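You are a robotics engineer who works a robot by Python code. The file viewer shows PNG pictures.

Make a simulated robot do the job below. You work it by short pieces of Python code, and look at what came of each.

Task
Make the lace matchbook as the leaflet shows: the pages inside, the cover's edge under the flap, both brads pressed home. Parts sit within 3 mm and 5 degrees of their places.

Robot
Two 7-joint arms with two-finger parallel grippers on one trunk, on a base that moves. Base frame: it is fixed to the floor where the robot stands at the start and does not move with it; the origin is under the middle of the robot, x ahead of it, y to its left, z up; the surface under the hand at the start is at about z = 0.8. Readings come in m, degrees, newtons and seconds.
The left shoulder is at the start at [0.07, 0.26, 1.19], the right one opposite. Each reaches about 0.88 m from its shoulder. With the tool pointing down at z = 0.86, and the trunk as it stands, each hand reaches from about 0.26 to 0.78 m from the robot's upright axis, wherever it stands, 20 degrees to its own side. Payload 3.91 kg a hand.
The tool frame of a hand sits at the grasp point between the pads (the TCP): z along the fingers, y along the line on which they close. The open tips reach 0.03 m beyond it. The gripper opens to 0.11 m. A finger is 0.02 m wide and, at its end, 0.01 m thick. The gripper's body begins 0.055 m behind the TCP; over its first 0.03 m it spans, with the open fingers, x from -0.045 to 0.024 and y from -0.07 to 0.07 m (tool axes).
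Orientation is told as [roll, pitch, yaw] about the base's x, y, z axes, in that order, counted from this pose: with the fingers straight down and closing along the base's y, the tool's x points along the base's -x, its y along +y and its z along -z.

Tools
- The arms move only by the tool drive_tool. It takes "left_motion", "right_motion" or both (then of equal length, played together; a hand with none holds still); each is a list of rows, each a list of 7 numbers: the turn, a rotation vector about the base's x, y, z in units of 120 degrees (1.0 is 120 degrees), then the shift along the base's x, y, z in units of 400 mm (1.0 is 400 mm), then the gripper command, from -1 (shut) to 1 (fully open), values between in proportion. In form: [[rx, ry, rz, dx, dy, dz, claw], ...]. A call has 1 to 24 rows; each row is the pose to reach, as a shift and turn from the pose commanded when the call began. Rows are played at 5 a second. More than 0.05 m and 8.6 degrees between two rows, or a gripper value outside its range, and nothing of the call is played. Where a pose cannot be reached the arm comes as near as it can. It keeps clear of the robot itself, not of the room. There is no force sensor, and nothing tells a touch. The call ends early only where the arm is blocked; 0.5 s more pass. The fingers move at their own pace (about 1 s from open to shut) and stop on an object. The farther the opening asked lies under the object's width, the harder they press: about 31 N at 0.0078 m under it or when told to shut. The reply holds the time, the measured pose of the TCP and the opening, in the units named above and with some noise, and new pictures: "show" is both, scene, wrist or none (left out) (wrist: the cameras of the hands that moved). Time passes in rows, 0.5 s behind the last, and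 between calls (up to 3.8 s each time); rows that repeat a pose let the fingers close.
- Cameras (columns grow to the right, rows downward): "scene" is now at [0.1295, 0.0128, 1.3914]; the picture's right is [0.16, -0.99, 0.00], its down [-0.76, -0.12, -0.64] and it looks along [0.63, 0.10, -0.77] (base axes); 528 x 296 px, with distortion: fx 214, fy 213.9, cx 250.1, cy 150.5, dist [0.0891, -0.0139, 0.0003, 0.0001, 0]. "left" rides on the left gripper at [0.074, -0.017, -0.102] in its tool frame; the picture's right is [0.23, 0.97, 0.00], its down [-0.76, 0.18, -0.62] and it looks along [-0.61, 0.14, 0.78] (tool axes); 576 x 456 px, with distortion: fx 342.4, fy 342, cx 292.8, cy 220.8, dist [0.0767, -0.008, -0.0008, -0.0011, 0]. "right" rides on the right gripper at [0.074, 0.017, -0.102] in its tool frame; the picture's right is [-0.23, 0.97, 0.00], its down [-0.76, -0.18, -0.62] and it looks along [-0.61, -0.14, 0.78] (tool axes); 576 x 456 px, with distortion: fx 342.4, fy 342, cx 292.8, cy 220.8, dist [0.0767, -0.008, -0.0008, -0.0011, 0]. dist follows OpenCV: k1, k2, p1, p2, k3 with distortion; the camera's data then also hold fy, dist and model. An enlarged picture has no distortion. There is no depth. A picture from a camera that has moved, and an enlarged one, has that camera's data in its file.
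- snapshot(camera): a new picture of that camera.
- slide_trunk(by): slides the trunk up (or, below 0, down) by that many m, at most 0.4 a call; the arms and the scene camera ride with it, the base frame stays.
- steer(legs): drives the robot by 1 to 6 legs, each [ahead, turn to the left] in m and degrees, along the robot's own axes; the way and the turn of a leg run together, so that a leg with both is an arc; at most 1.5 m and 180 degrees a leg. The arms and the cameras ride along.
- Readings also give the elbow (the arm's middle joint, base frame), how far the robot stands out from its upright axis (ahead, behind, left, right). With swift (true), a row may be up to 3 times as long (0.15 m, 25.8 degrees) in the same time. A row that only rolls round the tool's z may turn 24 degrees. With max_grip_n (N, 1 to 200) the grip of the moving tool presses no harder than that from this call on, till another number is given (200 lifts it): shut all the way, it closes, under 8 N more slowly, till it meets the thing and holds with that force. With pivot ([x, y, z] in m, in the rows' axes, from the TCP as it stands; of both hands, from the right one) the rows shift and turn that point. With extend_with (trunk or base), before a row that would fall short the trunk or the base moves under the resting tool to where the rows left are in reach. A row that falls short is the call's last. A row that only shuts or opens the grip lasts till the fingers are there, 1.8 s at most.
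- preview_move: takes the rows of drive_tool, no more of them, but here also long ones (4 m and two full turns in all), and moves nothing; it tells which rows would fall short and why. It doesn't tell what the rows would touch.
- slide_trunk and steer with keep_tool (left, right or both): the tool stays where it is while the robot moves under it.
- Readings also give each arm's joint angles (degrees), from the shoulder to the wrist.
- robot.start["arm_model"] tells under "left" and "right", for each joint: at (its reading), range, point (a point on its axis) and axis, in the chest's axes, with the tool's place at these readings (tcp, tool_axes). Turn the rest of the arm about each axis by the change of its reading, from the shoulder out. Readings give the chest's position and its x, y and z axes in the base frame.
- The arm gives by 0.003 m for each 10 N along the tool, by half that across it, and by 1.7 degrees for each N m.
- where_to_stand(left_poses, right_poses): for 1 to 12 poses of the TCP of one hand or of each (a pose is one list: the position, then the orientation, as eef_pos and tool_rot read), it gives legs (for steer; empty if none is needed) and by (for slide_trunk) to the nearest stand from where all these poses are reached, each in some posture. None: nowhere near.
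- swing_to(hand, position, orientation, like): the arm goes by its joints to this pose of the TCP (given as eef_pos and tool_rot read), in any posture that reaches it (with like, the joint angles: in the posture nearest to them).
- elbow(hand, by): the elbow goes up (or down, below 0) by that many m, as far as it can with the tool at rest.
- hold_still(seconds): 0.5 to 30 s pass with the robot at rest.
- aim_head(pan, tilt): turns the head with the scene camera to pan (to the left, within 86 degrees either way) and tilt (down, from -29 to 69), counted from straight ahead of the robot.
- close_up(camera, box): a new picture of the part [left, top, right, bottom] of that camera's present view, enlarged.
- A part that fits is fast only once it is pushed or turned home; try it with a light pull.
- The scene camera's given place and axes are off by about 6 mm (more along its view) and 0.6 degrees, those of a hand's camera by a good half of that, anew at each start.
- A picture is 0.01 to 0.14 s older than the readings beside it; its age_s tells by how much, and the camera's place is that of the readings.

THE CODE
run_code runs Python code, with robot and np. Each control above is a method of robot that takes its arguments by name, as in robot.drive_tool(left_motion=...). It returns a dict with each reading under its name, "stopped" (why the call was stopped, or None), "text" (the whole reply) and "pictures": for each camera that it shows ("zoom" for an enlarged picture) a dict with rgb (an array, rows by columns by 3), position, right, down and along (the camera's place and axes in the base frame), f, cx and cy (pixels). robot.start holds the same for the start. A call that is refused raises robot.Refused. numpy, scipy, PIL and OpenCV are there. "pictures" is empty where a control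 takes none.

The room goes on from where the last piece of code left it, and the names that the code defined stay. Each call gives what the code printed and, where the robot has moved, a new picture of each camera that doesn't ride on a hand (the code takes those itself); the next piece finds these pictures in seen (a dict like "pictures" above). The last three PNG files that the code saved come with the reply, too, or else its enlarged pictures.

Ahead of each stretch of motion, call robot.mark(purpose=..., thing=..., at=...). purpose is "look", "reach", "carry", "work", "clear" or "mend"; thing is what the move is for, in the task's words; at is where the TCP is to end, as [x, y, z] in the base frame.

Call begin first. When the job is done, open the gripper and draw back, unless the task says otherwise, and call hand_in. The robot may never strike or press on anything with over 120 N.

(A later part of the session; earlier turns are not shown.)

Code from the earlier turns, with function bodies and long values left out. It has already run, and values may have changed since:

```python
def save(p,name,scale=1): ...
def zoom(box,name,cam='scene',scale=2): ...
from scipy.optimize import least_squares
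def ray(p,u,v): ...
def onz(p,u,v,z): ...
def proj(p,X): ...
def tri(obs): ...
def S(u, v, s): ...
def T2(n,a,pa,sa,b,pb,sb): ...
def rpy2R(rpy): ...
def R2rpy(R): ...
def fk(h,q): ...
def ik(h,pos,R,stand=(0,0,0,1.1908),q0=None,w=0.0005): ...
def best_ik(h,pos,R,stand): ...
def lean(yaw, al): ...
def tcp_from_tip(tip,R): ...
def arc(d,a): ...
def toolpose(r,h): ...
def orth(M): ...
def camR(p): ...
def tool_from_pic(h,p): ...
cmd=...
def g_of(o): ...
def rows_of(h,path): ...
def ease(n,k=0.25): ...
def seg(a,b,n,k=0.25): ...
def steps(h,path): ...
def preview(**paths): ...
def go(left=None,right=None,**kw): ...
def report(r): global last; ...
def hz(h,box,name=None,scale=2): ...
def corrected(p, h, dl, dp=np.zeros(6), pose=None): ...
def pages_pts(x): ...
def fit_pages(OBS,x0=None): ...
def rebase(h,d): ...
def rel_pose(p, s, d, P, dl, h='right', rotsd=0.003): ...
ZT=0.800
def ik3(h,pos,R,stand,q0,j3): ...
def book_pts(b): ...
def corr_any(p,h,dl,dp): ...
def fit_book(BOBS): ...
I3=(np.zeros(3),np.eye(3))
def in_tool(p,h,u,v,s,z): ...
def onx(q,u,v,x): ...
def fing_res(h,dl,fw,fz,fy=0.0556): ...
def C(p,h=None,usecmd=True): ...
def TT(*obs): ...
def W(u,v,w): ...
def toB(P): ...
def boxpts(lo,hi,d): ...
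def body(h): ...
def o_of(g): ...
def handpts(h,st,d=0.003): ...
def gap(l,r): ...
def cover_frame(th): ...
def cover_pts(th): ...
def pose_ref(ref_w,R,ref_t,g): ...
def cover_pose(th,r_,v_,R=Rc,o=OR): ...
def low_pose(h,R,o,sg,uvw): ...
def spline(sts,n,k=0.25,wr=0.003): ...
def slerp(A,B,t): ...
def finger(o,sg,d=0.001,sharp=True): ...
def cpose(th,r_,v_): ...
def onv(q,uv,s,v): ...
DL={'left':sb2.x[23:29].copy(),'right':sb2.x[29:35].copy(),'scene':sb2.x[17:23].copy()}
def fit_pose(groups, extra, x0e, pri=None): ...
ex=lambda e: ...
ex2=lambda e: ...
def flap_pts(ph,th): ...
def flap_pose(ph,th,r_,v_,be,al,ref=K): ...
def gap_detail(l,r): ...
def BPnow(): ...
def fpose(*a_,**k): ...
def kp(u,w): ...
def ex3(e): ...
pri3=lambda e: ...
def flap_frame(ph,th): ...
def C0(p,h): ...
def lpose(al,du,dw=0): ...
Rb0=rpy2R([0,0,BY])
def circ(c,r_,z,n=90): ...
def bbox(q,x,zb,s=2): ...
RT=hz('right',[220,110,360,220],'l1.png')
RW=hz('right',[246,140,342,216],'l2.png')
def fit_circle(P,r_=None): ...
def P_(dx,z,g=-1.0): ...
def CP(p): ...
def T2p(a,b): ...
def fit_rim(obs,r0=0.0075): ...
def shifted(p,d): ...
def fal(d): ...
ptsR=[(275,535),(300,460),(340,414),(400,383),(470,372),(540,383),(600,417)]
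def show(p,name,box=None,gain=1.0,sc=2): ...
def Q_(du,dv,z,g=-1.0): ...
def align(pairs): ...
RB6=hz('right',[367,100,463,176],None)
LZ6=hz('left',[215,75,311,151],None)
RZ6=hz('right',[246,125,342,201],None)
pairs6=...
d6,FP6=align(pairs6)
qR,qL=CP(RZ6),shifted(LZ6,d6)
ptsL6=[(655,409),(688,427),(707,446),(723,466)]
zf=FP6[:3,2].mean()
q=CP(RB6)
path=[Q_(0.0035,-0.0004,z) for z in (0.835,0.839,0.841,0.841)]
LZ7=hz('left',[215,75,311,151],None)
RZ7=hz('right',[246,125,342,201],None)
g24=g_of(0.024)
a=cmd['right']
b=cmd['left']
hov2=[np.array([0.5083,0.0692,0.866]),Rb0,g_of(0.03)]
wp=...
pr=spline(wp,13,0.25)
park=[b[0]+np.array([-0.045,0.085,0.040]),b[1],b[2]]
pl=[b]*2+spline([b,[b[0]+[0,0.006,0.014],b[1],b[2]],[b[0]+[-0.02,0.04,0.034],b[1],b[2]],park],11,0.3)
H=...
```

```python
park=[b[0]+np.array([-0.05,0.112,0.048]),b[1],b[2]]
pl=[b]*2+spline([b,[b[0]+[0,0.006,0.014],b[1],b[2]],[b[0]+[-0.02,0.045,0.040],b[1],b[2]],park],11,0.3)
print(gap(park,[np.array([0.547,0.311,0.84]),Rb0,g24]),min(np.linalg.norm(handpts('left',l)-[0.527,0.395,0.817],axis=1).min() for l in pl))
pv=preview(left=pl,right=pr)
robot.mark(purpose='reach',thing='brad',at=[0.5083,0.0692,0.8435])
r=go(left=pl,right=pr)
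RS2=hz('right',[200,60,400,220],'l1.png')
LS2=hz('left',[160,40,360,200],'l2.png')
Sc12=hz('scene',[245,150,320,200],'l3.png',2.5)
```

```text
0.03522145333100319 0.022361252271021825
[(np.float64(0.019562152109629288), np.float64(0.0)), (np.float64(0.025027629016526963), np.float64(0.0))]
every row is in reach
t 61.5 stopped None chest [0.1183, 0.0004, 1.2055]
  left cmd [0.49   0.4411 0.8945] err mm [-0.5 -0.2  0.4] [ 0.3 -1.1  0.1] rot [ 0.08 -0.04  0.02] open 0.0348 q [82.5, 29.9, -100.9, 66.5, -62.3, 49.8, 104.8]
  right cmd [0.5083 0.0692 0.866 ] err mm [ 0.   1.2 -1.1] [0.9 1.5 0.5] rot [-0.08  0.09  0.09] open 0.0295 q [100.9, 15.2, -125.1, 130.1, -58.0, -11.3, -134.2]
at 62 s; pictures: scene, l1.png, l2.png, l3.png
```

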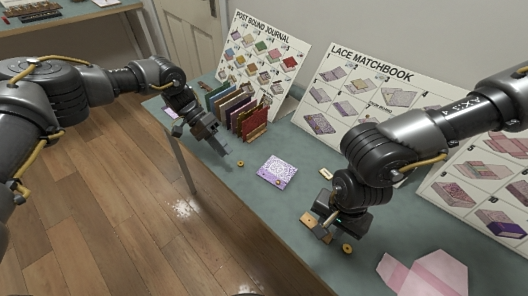

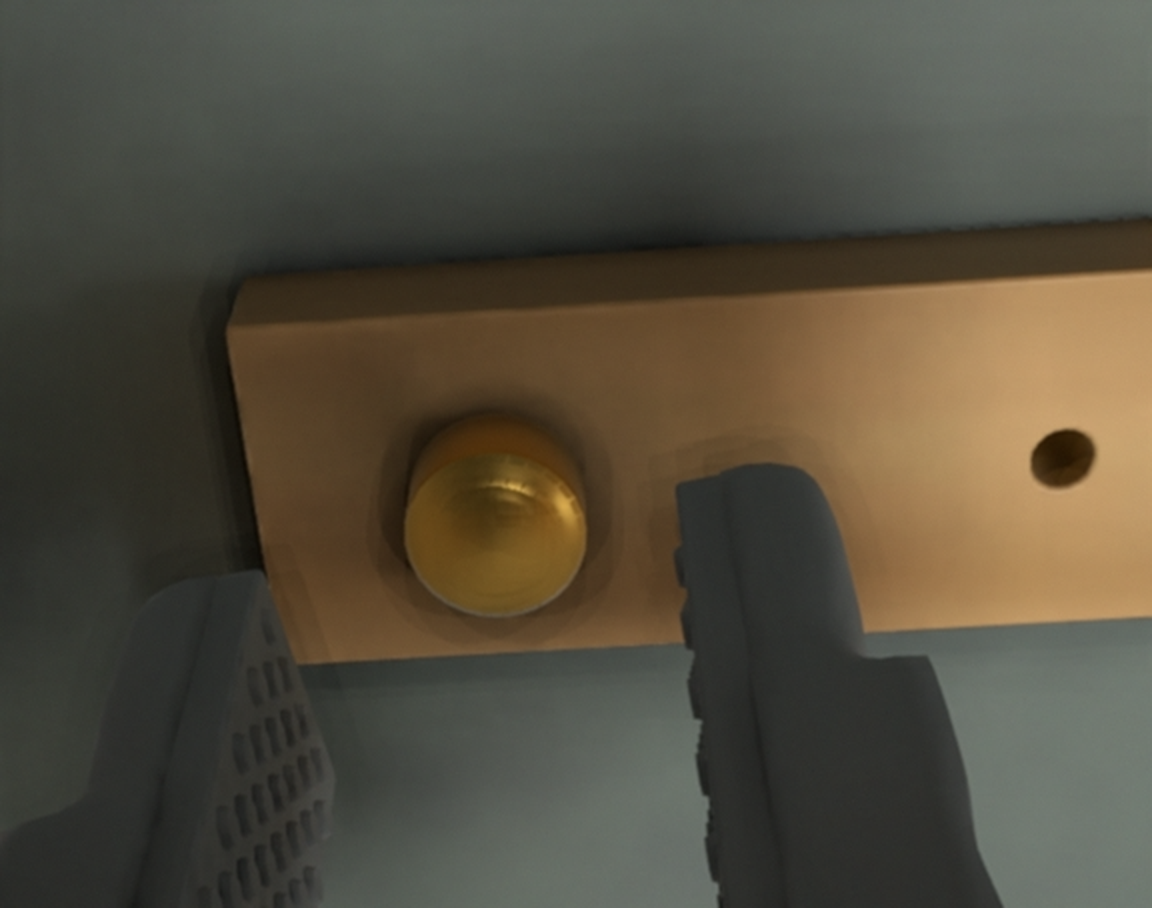

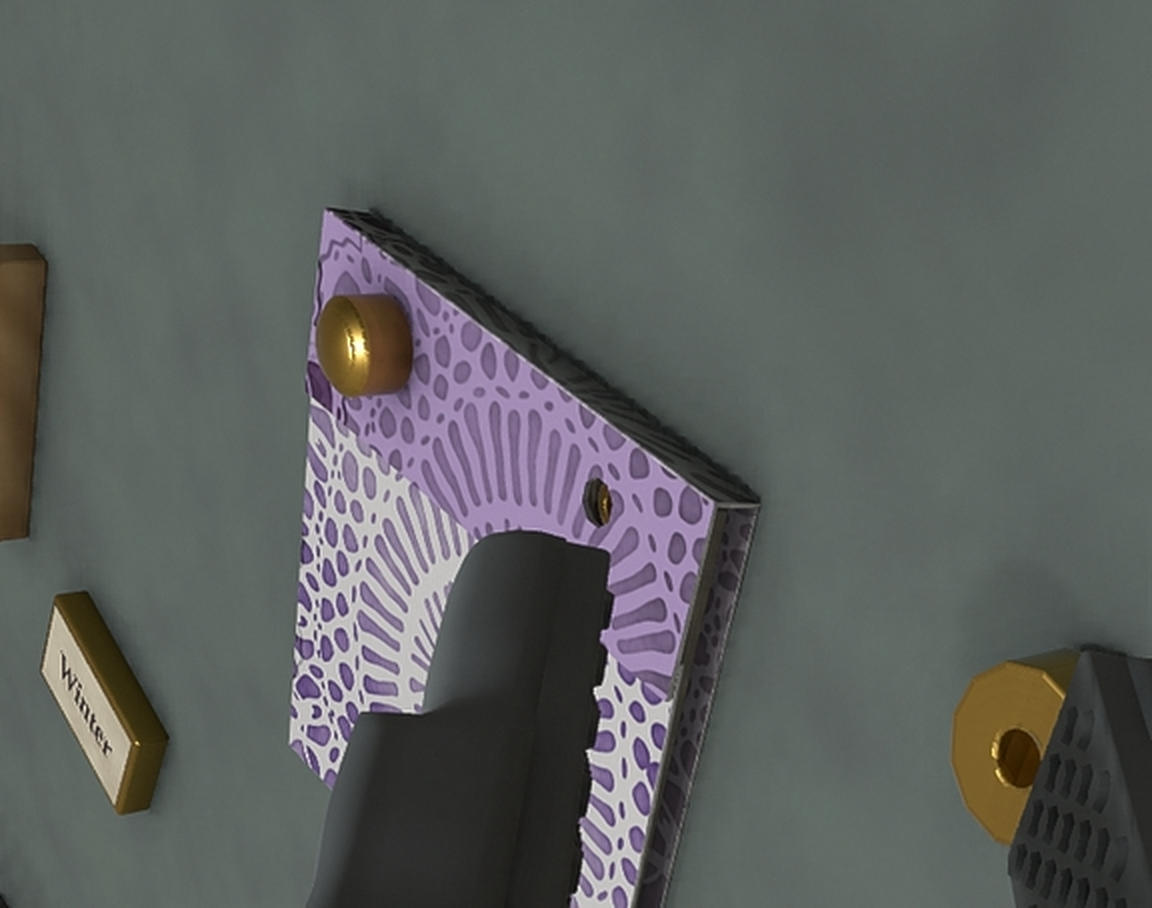

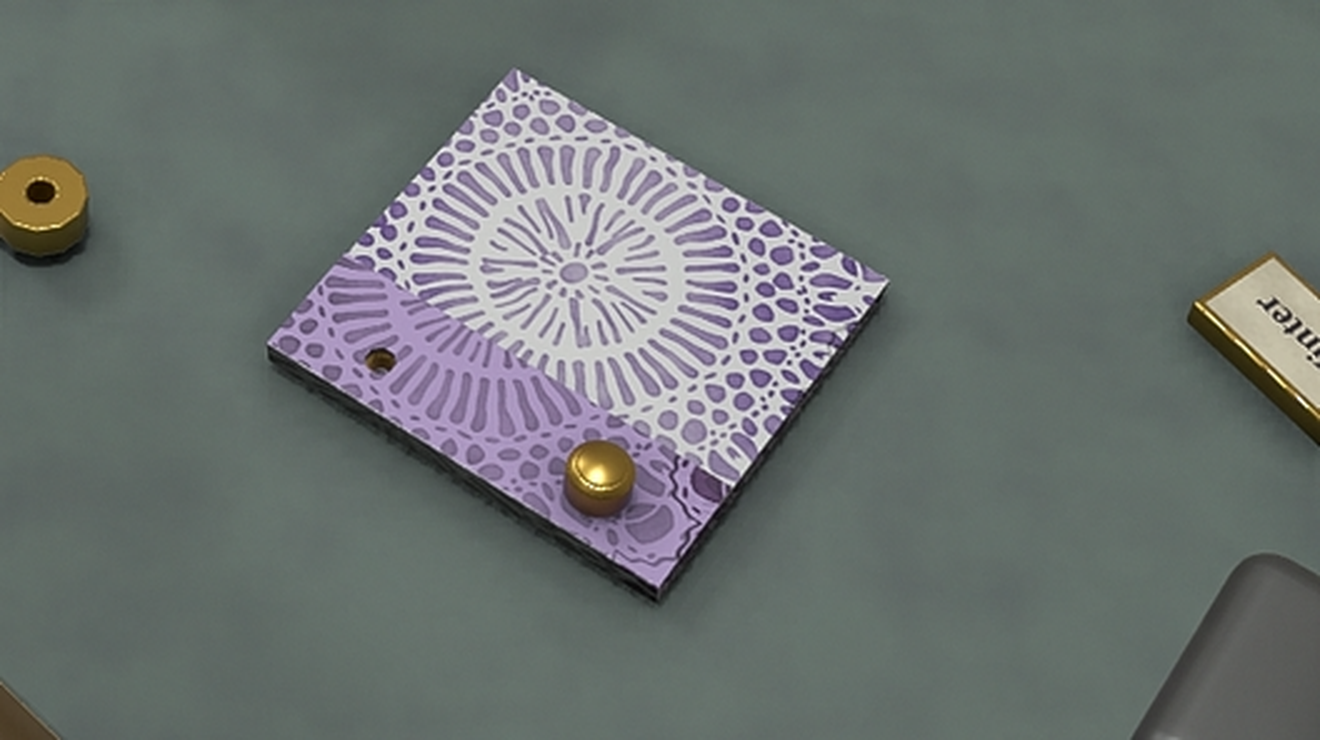

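```python
q=C(RS2)
for z in (0.8115,0.8125):
    c1,e1=fit_circle([onz(q,*S(*uv,2),z) for uv in [(412,480),(425,447),(450,424),(490,413),(530,420),(562,445),(580,475)]],0.0071); print(z,c1,e1)
pb=onz(q,*S(243,280,2),ZT); o,d=ray(q,*S(227,329,2)); pt=o+d*(pb[0]-o[0])/d[0]; print('block corner',pb,pt)
q=C(Sc12); print('hole L',onz(q,*S(381,360,2.5),0.8085),'brad1',onz(q,*S(599,490,2.5),0.8085)); print('left cam',onz(C(LS2),*S(598,502,2),0.8085))
LS3=hz('left',[215,170,335,270],None); show(LS3,'l1.png',gain=1.8)
```

```text
0.8115 [0.508  0.0686 0.008 ] 0.00025988715879791176
0.8125 [0.5076 0.0687 0.008 ] 0.0002223132346931972
block corner [0.4911 0.0489 0.8   ] [0.4911 0.0489 0.8109]
hole L [0.547  0.3107 0.8085] brad1 [0.5526 0.2544 0.8085]
left cam [0.5456 0.311  0.8085]
at 62 s; pictures: l1.png
```

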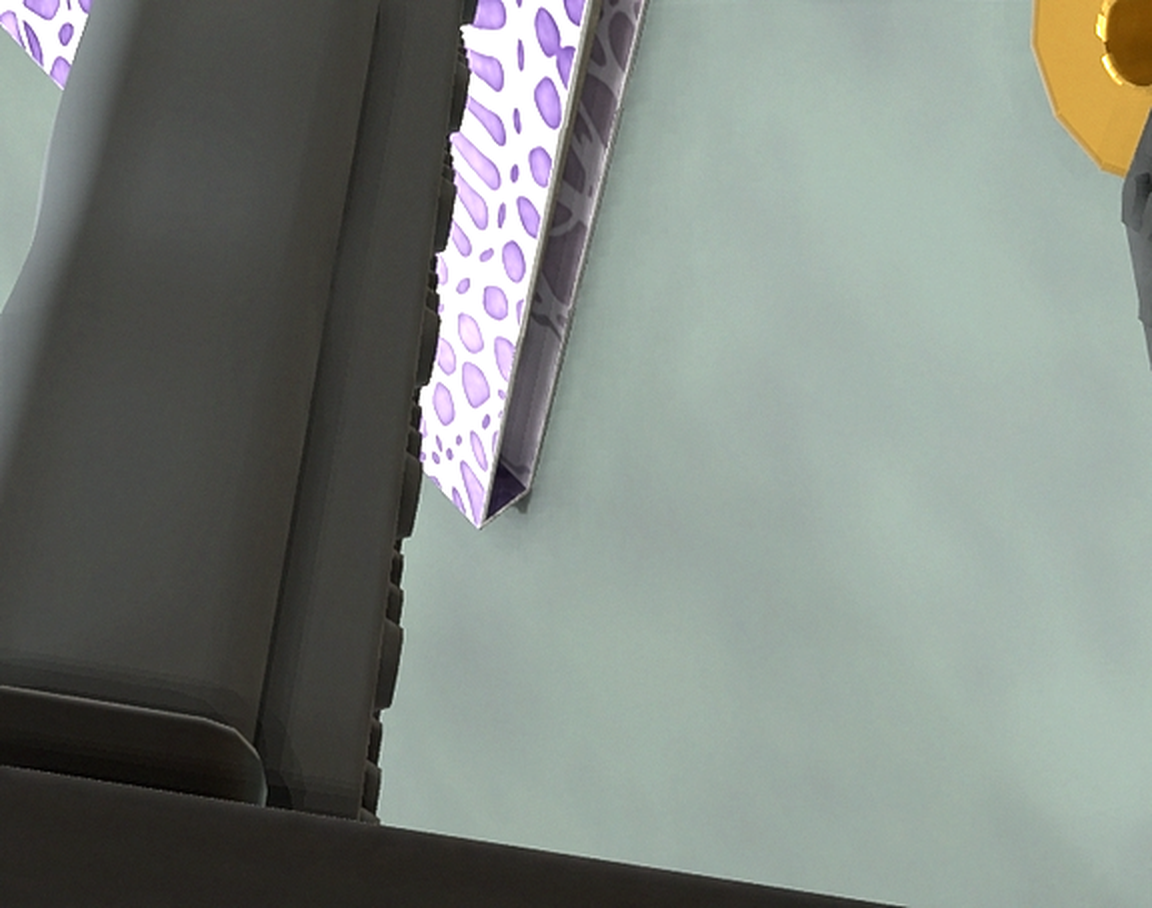

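```python
def side_profile(q1,foot,top1,q2,bot,top2):
    A=onz(q1,*S(*foot,2),ZT+0.0002); B=onz(q2,*S(*bot,2),ZT+0.0003); u=(B-A); L=np.linalg.norm(u); u/=L; n=np.array([-u[1],u[0],0])
    out=[]
    for q,uv in ((q1,top1),(q2,top2)):
        o,d=ray(q,*S(*uv,2)); X=o+d*((A-o)@n)/(d@n); out.append(np.array([(X-A)@u,X[2]-ZT])*1000)
    print('length at foot',round(L*1000,1),'yaw',round(np.degrees(np.arctan2(u[1],u[0])),1),'flap root',out[0],'spine top',out[1],'spine lean mm',round(out[1][0]-L*1000,2)); return A,B
A_,B_=side_profile(C(LS2),(761,503),(716,502),C(LS3),(527,494),(479,528))
gp=np.array([0.5078,0.0687,0.8434])
robot.mark(purpose='reach',thing='brad',at=[float(x) for x in gp])
path=seg(cmd['right'],[gp,Rb0,g_of(0.025)],4,0.4)+[[gp,Rb0,-1.0],[gp,Rb0,-1.0]]
r=go(right=path)
RT2=hz('right',[220,110,360,220],'l1.png')
```

```text
length at foot 96.6 yaw 4.7 flap root [-1.0152  8.2886] spine top [99.249   5.9294] spine lean mm 2.69
t 63.6 stopped None chest [0.1184, 0.0001, 1.2056]
  left cmd [0.49   0.4411 0.8945] err mm [-0.4 -0.5  0.3] [ 0.4 -1.4  0. ] rot [ 0.1  -0.04 -0.  ] open 0.0348 q [82.5, 29.9, -100.9, 66.4, -62.3, 49.8, 104.7]
  right cmd [0.5078 0.0687 0.8434] err mm [-0.6  0.1  0.5] [-0.4  1.  -0.1] rot [-0.23  0.19  0.03] open 0.0139 q [97.6, 14.9, -126.3, 128.1, -57.6, -13.9, -135.9]
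at 64 s; pictures: scene, l1.png
```

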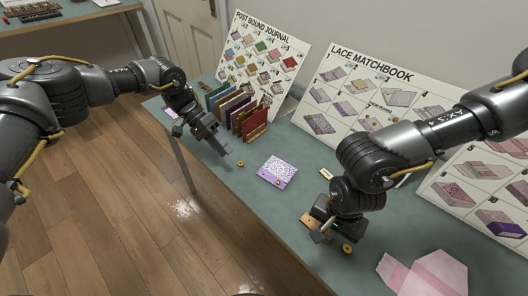

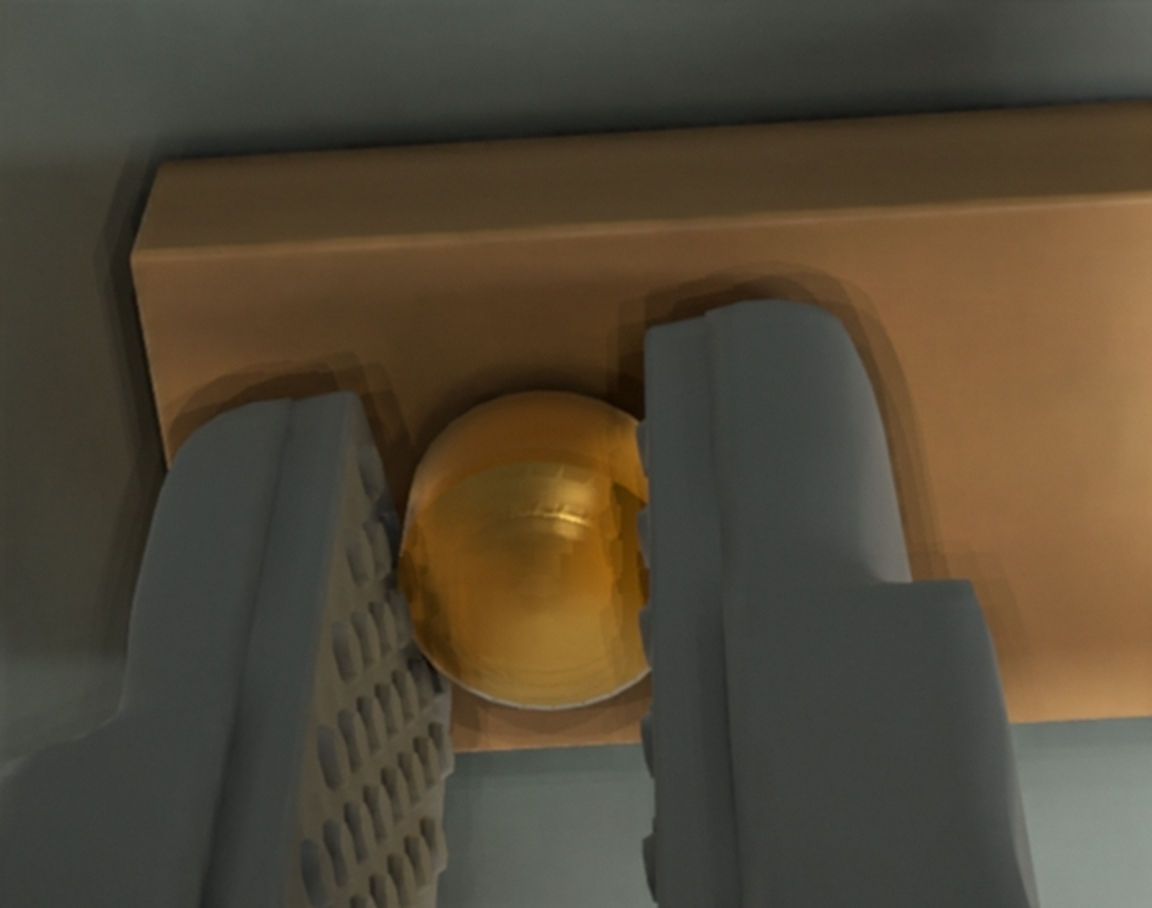

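```python
a=cmd['right']; hv=np.array([0.5468,0.3108,0.8615])
path=[[a[0]+[0,0,0.004],Rb0,-1.0],[a[0]+[0,0,0.012],Rb0,-1.0]]
path+=spline([path[-1],[a[0]+[0,0.002,0.022],Rb0,-1.0],[a[0]+[0.008,0.04,0.036],Rb0,-1.0],[hv+[-0.004,-0.035,0.016],Rb0,-1.0],[hv,Rb0,-1.0]],13,0.3)
print(np.array([p[0] for p in path])[-7:]); pv=preview(right=path)
robot.mark(purpose='carry',thing='brad',at=[0.5468,0.3108,0.839])
r=go(right=path)
RV2=hz('right',[246,105,342,181],None); show(RV2,'l1.png',gain=1.3)
RW2=hz('right',[246,140,342,216],None)
LU2=hz('left',[190,60,320,170],None); show(LU2,'l2.png',gain=1.4)
```

```text
[[0.5318 0.2004 0.8789]
 [0.5363 0.229  0.8785]
 [0.5403 0.257  0.878 ]
 [0.5435 0.2812 0.8768]
 [0.5454 0.2978 0.8693]
 [0.5465 0.3075 0.8634]
 [0.5468 0.3108 0.8615]]
[(np.float64(0.02917682370951674), np.float64(0.0))]
every row is in reach
t 67.0 stopped None chest [0.1167, 0.0005, 1.207]
  left cmd [0.49   0.4411 0.8945] err mm [-0.5 -0.4  0.3] [ 0.4 -1.2  0. ] rot [ 0.1  -0.05 -0.  ] open 0.0348 q [82.4, 29.9, -101.0, 66.4, -62.3, 49.8, 104.7]
  right cmd [0.5468 0.3108 0.8615] err mm [ 1.4 -1.5  0.3] [1.4 0.9 2.1] rot [-0.05 -0.07  0.05] open 0.0139 q [97.4, -11.3, -123.7, 73.8, -57.8, 16.2, -154.9]
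at 67 s; pictures: scene, l1.png, l2.png
```

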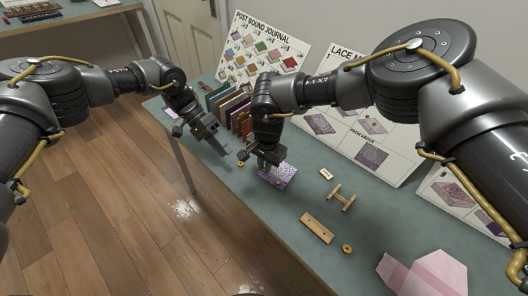

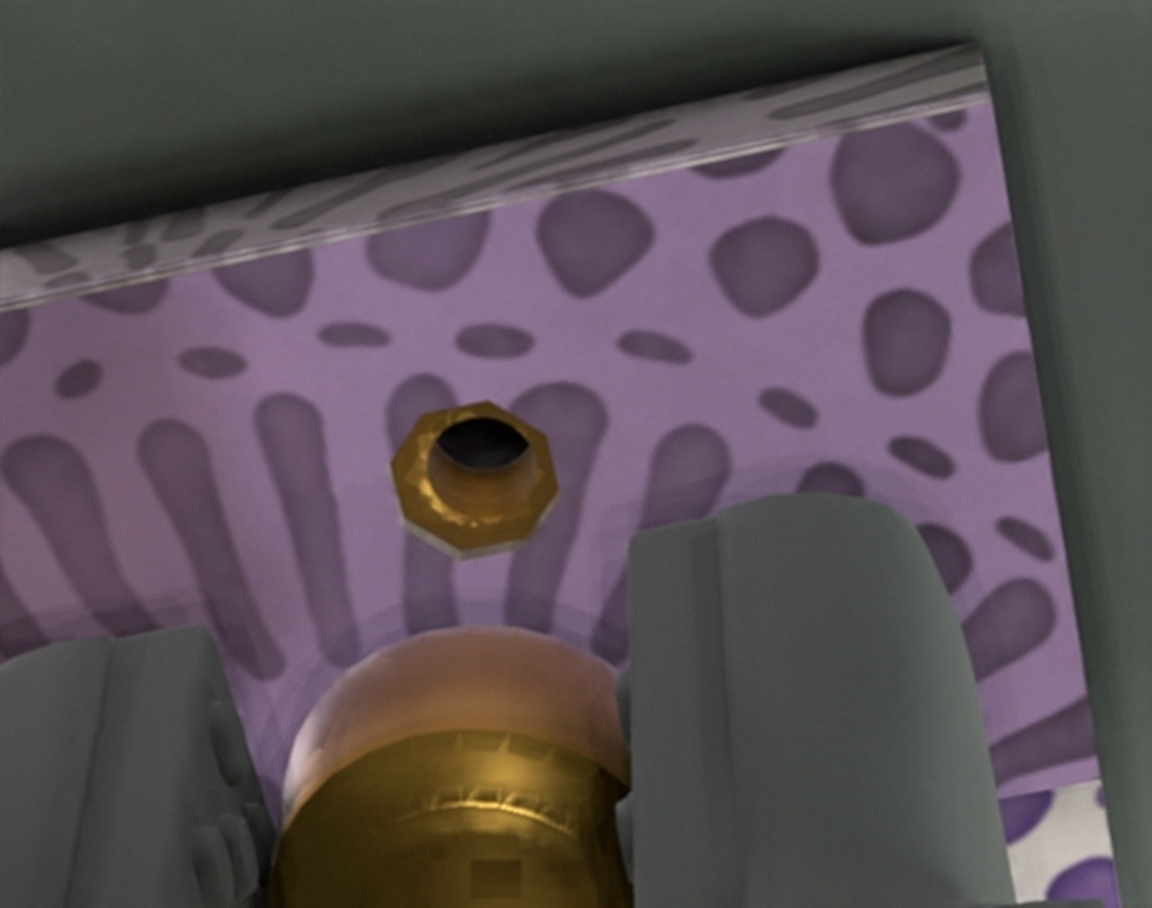

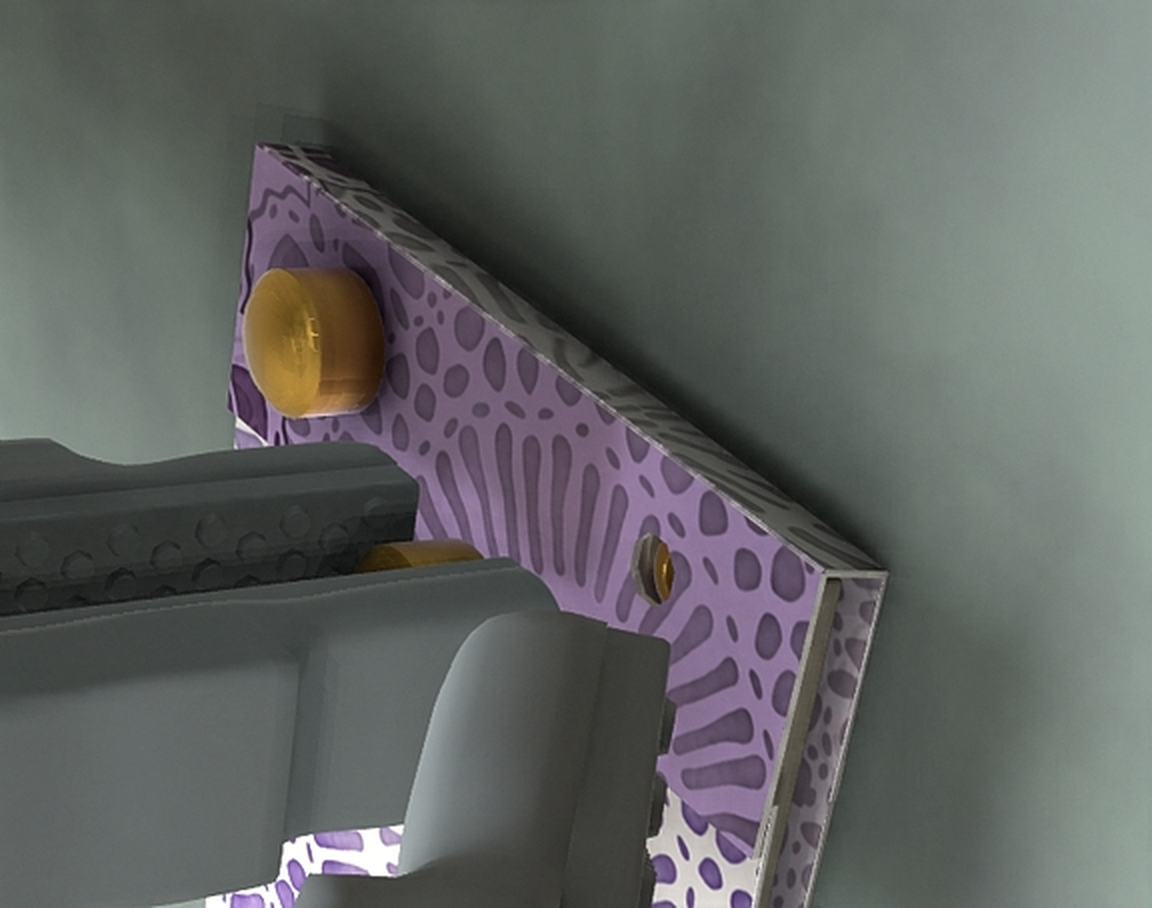

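```python
def blockw(p,near,far,zt):
    q=corrected(p,'right',DL['right'],pose=I3); A=[onz(q,*S(*uv,2),zt) for uv in near]; F=onz(q,*S(*far,2),zt); u=A[1]-A[0]; u/=np.linalg.norm(u); return abs(np.cross(u,F-A[0])[2])
for zt in (0.0303,0.031,0.032,0.033): print(zt,blockw(RT,[(0,248),(950,183)],(560,735),zt)*1000,blockw(RT2,[(135,257),(1150,196)],(560,746),zt)*1000)
rim1=[(275,355),(300,280),(340,234),(400,203),(470,192),(540,203),(600,237),(628,262)]
rim2=[(287,775),(310,712),(350,666),(410,637),(480,626),(550,637),(612,668)]
q1=corrected(RW,'right',DL['right'],pose=I3); q2=corrected(RV2,'right',DL['right'],pose=I3)
def fc(P,r_):
    P=np.array(P)[:,:2]; s=least_squares(lambda x:np.linalg.norm(P-x,axis=1)-r_,P.mean(0)-[0.004,0],x_scale=0.001); return s.x
print('first',fc([onz(q1,*S(*uv,2),0.0303) for uv in rim1],0.0071)*1000)
for zt in (0.031,0.032): print('second',zt,fc([onz(q2,*S(*uv,2),zt) for uv in rim2],0.0071)*1000)
# depth of the flap below the hand, from the hole's distance to the side edge and from triangulation
X,e=tri([(CP(RV2),*S(475,478,2)),(CP(LU2),*S(653,568,2))]); t,R=tool_from_pic('right',RV2); print('hole tri',X,e,'in tool',R.T@(X-t)*1000)
for dz in (0.0525,0.0535,0.0545): print(dz,'hole',onz(q2,*S(475,478,2),dz)*1000,'eyelet',onz(q2,*S(482,465.5,2),dz+0.0027)*1000,'to edge',(onz(q2,*S(1036,385,2),dz)-onz(q2,*S(475,478,2),dz))[1]*1000)
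```

```text
0.0303 31.574001874624365 31.19717120385666
0.031 31.742006097415196 31.3631703230747
0.032 31.982012129973537 31.600311921957626
0.033 32.22201816253188 31.837453520840555
first [ 0.9514 -0.2771]
second 0.031 [-0.1418 -0.161 ]
second 0.032 [-0.6407 -0.3231]
hole tri [0.5459 0.311  0.8096] [0.000778298926113131, 0.0007782989261130787] in tool [ 2.3709 -0.4971 54.0153]
0.0525 hole [ 2.2385 -0.1895 52.5   ] eyelet [ 1.4496 -0.1345 55.2   ] to edge 22.791439920029124
0.0535 hole [ 1.7689 -0.3221 53.5   ] eyelet [ 0.983  -0.2645 56.2   ] to edge 22.939672073894872
0.0545 hole [ 1.2992 -0.4547 54.5   ] eyelet [ 0.5164 -0.3945 57.2   ] to edge 23.087904227760625
at 67 s; pictures: none, as the robot has not moved
```

```python
p0=cmd['right'][0].copy()
robot.mark(purpose='carry',thing='brad',at=[float(x) for x in Q_(-0.0014,0,0.840)[0]])
path=[Q_(-0.0010,0,0.858),Q_(-0.0014,0,0.8525),Q_(-0.0014,0,0.8478),Q_(-0.0014,0,0.8458)]
r=go(right=path)
RZ8=hz('right',[246,125,342,201],None); show(RZ8,'l1.png',gain=1.4)
LU8=hz('left',[190,60,320,170],None); show(LU8,'l2.png',gain=1.4)
```

```text
t 68.0 stopped None chest [0.1169, 0.0005, 1.207]
  left cmd [0.49   0.4411 0.8945] err mm [-0.3 -0.4  0.2] [ 0.5 -1.4 -0.1] rot [ 0.09 -0.04 -0.  ] open 0.0348 q [82.4, 29.9, -101.0, 66.4, -62.3, 49.8, 104.7]
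  right cmd [0.5454 0.3107 0.8458] err mm [ 1.8 -0.4  0.4] [ 0.8 -0.6  0.8] rot [-0.02 -0.04  0.13] open 0.0139 q [95.7, -11.7, -124.5, 73.1, -57.0, 15.2, -155.0]
at 68 s; pictures: scene, l1.png, l2.png
```

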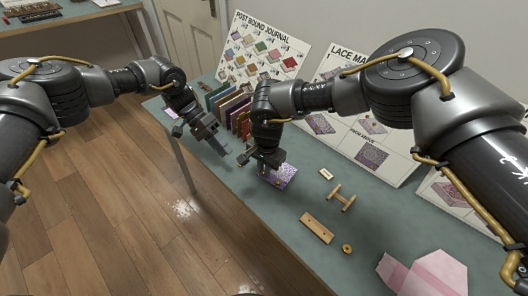

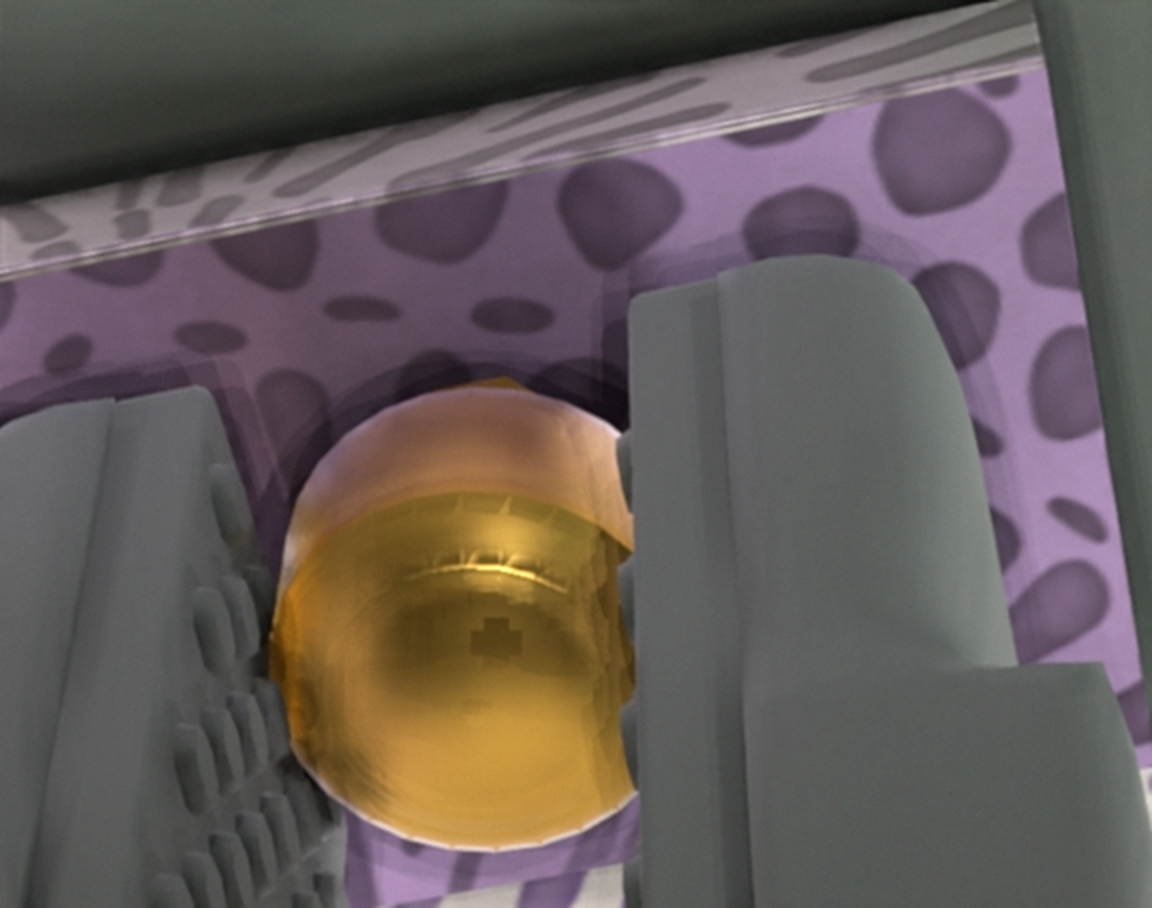

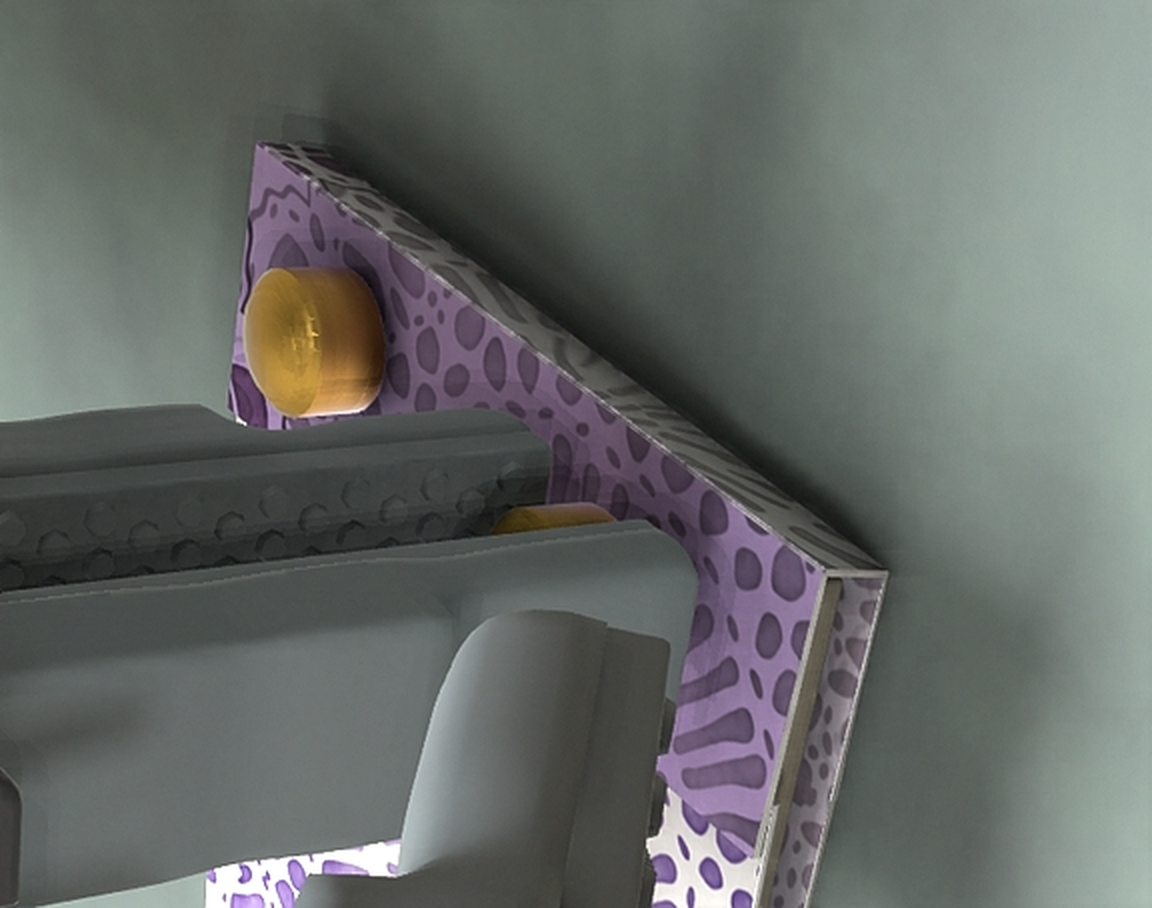

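```python
m=[((79,379),(68,354)),((212,362),(211,337)),((354,334),(362,309)),((495,341),(512,315)),((487,401),(504,376)),((1025,538),(1077,519)),((991,100),(1045,66))]
q8=corrected(RZ8,'right',DL['right'],pose=I3)
for dz in (0.0535,0.054):
    P=np.array([onz(q2,*S(*a_,2),dz) for a_,_ in m]); O=np.array([S(*b_,2) for _,b_ in m])
    s=least_squares(lambda t:(proj(q8,P-t)-O).ravel(),[0.001,0,0.015],x_scale=0.001); t=s.x
    print('moved',t*1000,round(s.cost,2),'eyelet',(onz(q2,*S(482,465.5,2),dz+0.0027)-t)*1000,'hole',(onz(q2,*S(475,478,2),dz)-t)*1000)
```

```text
moved [ 1.8413 -0.4362 14.9589] 0.53 eyelet [-0.8582  0.1717 41.2411] hole [-0.0724  0.114  38.5411]
moved [ 1.8472 -0.4376 15.0072] 0.53 eyelet [-1.0975  0.1081 41.6928] hole [-0.3132  0.0491 38.9928]
at 68 s; pictures: none, as the robot has not moved
```

```python
robot.mark(purpose='work',thing='brad',at=[float(x) for x in Q_(-0.0012,0.0004,0.839)[0]])
path=[Q_(-0.0012,0.0004,z) for z in (0.8443,0.8425,0.8405,0.8385,0.836,0.8335,0.8315,0.8315)]
r=go(right=path)
RZ9=hz('right',[246,125,342,201],None); show(RZ9,'l1.png',gain=1.4)
LU9=hz('left',[190,60,320,170],None); show(LU9,'l2.png',gain=1.4)
```

```text
t 69.7 stopped None chest [0.1168, -0.0003, 1.206]
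  left cmd [0.49   0.4411 0.8945] err mm [-0.6 -1.8 -0.7] [-1.  -1.5  0.9] rot [ 0.2  -0.24 -0.13] open 0.0348 q [82.4, 29.8, -101.0, 66.3, -62.2, 49.8, 104.6]
  right cmd [0.5456 0.3111 0.8315] err mm [0.2 0.  7.3] [-0.  -0.6  8.9] rot [ 0.1  -0.17 -0.03] open 0.0139 q [94.7, -12.2, -125.3, 71.5, -56.5, 15.1, -155.6]
at 70 s; pictures: scene, l1.png, l2.png
```

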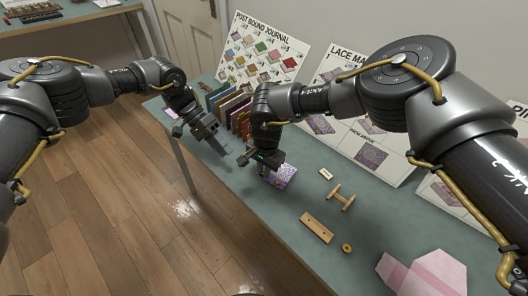

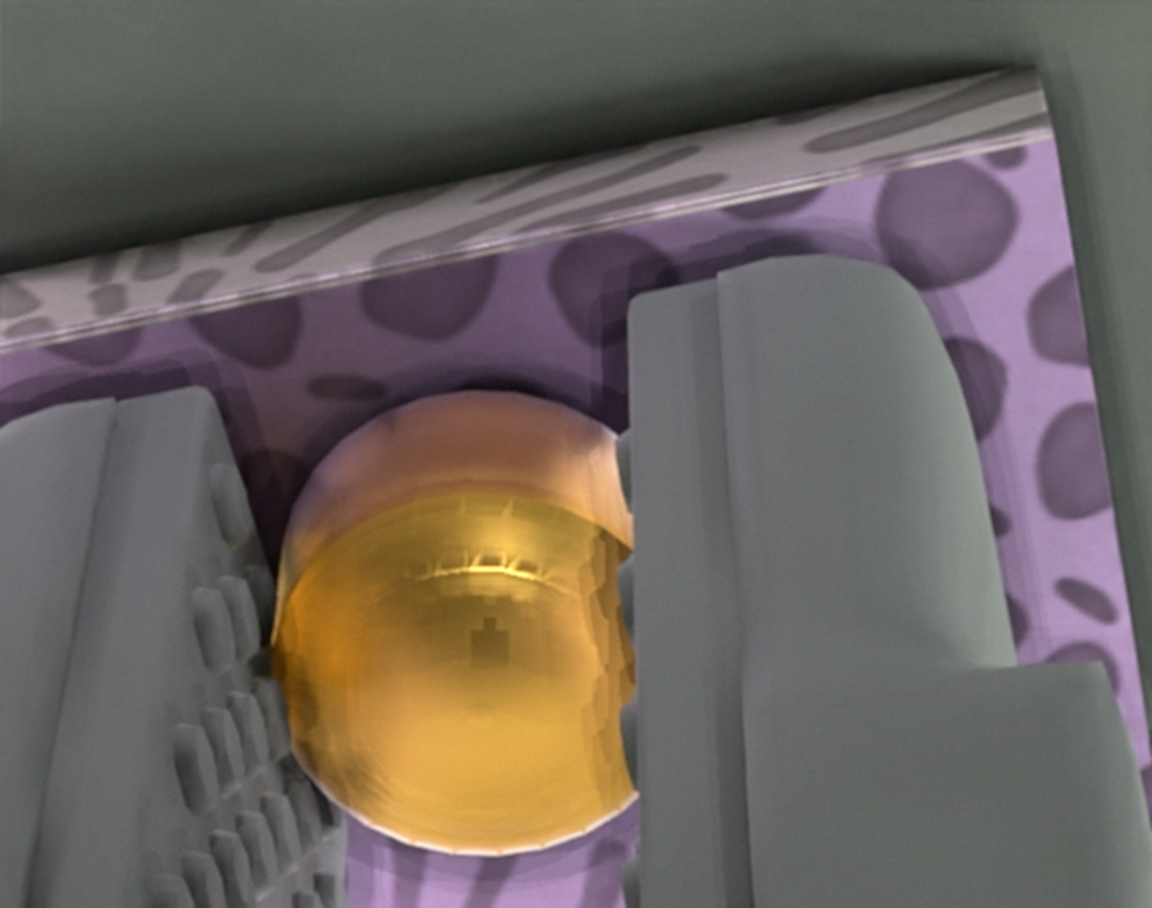

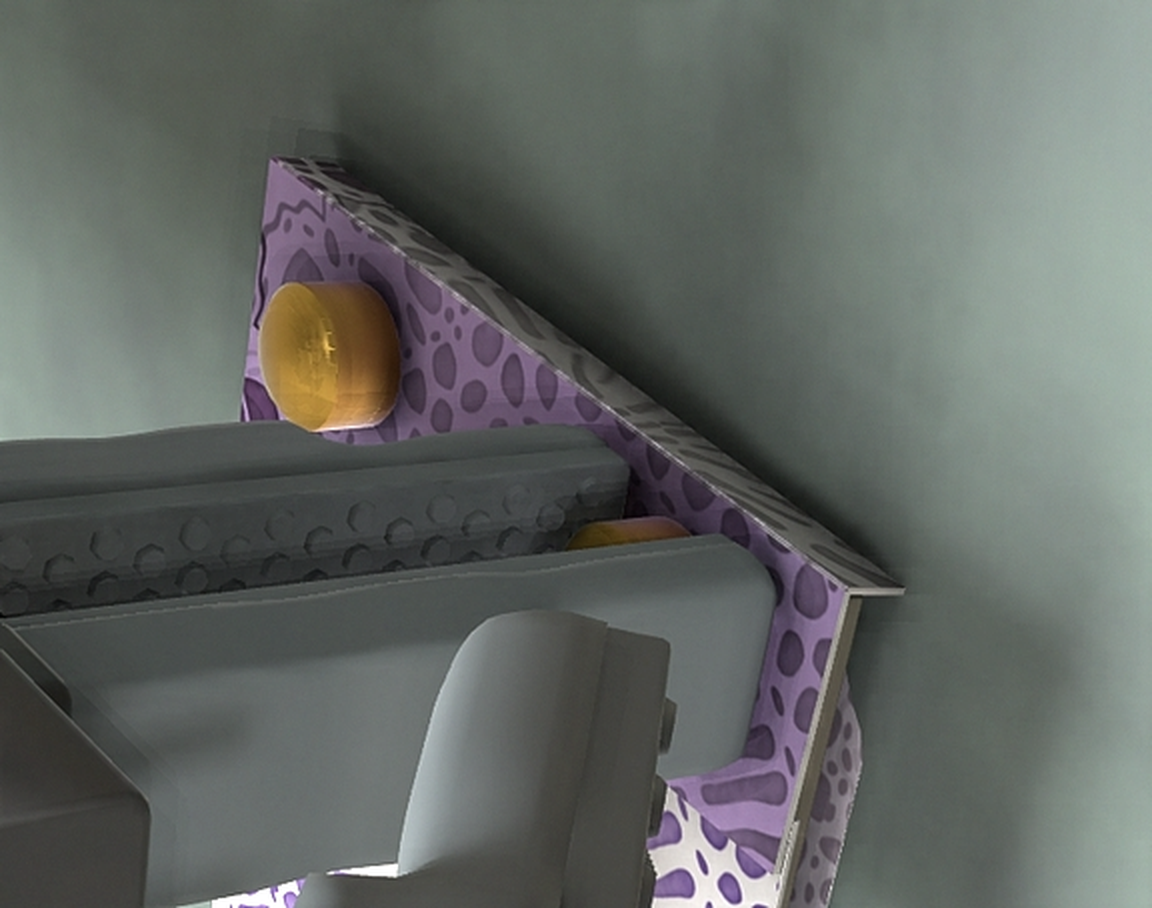

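```python
m=[((354,334),(348,387)),((1025,538),(1087,601)),((991,100),(1054,138)),((895,183),(947,225)),((585,297),(603,346))]
q9=corrected(RZ9,'right',DL['right'],pose=I3)
dz=0.0538; P=np.array([onz(q2,*S(*a_,2),dz) for a_,_ in m[:4]]); O=np.array([S(*b_,2) for _,b_ in m[:4]])
s=least_squares(lambda t:(proj(q9,P-t)-O).ravel(),[0.001,0,0.02],x_scale=0.001); t=s.x
print('moved',t*1000,round(s.cost,2),'flap top in tool',(onz(q2,*S(475,478,2),dz)-t)*1000,'(rim at about 31.7)')
robot.mark(purpose='work',thing='brad',at=[float(x) for x in Q_(-0.0012,0.0004,0.8425)[0]])
path=[Q_(-0.0012,0.0004,z) for z in (0.836,0.8403,0.8425,0.8425)]
r=go(right=path)
RZ10=hz('right',[246,125,342,201],None); show(RZ10,'l1.png',gain=1.4)
LU10=hz('left',[190,60,320,170],None); show(LU10,'l2.png',gain=1.4)
```

```text
moved [ 1.5994 -0.2211 21.4614] 0.49 flap top in tool [ 0.0285 -0.1409 32.3386] (rim at about 31.7)
t 70.8 stopped None chest [0.1176, 0.0, 1.2069]
  left cmd [0.49   0.4411 0.8945] err mm [ 0.7 -1.1  1.6] [-0.1 -0.4  0.6] rot [ 0.1  -0.14 -0.05] open 0.0348 q [82.4, 29.9, -101.0, 66.4, -62.3, 49.8, 104.7]
  right cmd [0.5456 0.3111 0.8425] err mm [ 0.4 -1.2 -2.6] [-0.3 -0.7 -1.2] rot [-0.04 -0.01  0.12] open 0.0139 q [95.1, -11.8, -124.9, 72.5, -56.6, 15.0, -155.2]
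at 71 s; pictures: scene, l1.png, l2.png
```

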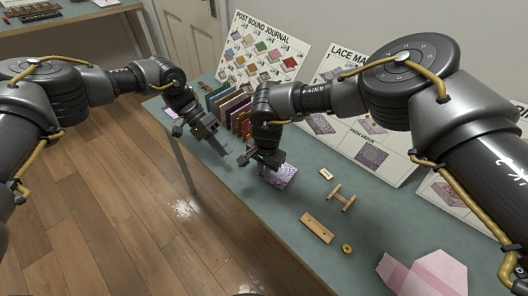

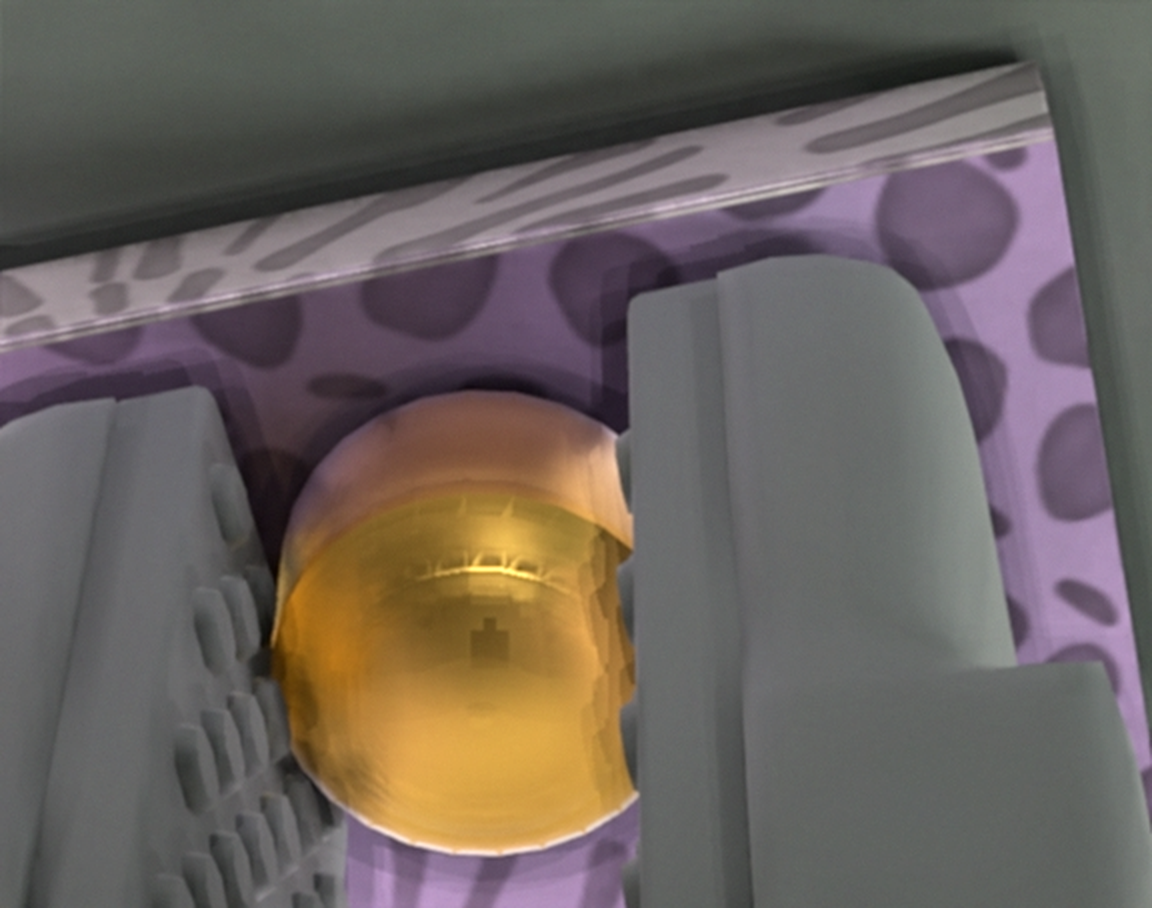

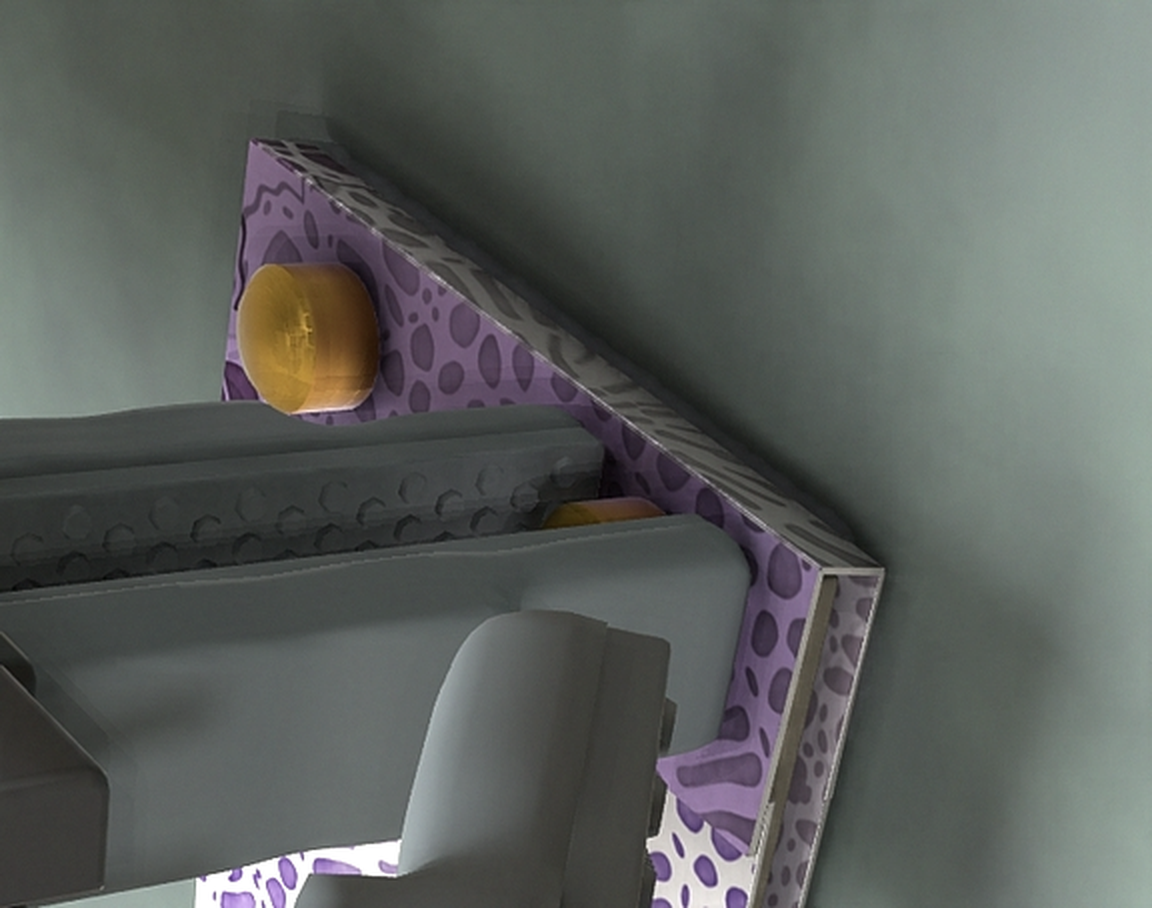

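```python
for h in cmd: print(h, np.round(cmd[h][0],4), cmd[h][2])
z=hz('scene',[245,150,320,200],'l3.png',2.5)
```

```text
left [0.49   0.4411 0.8945] -0.36363636363636354
right [0.5456 0.3111 0.8425] -1.0
at 71 s; pictures: l3.png
```

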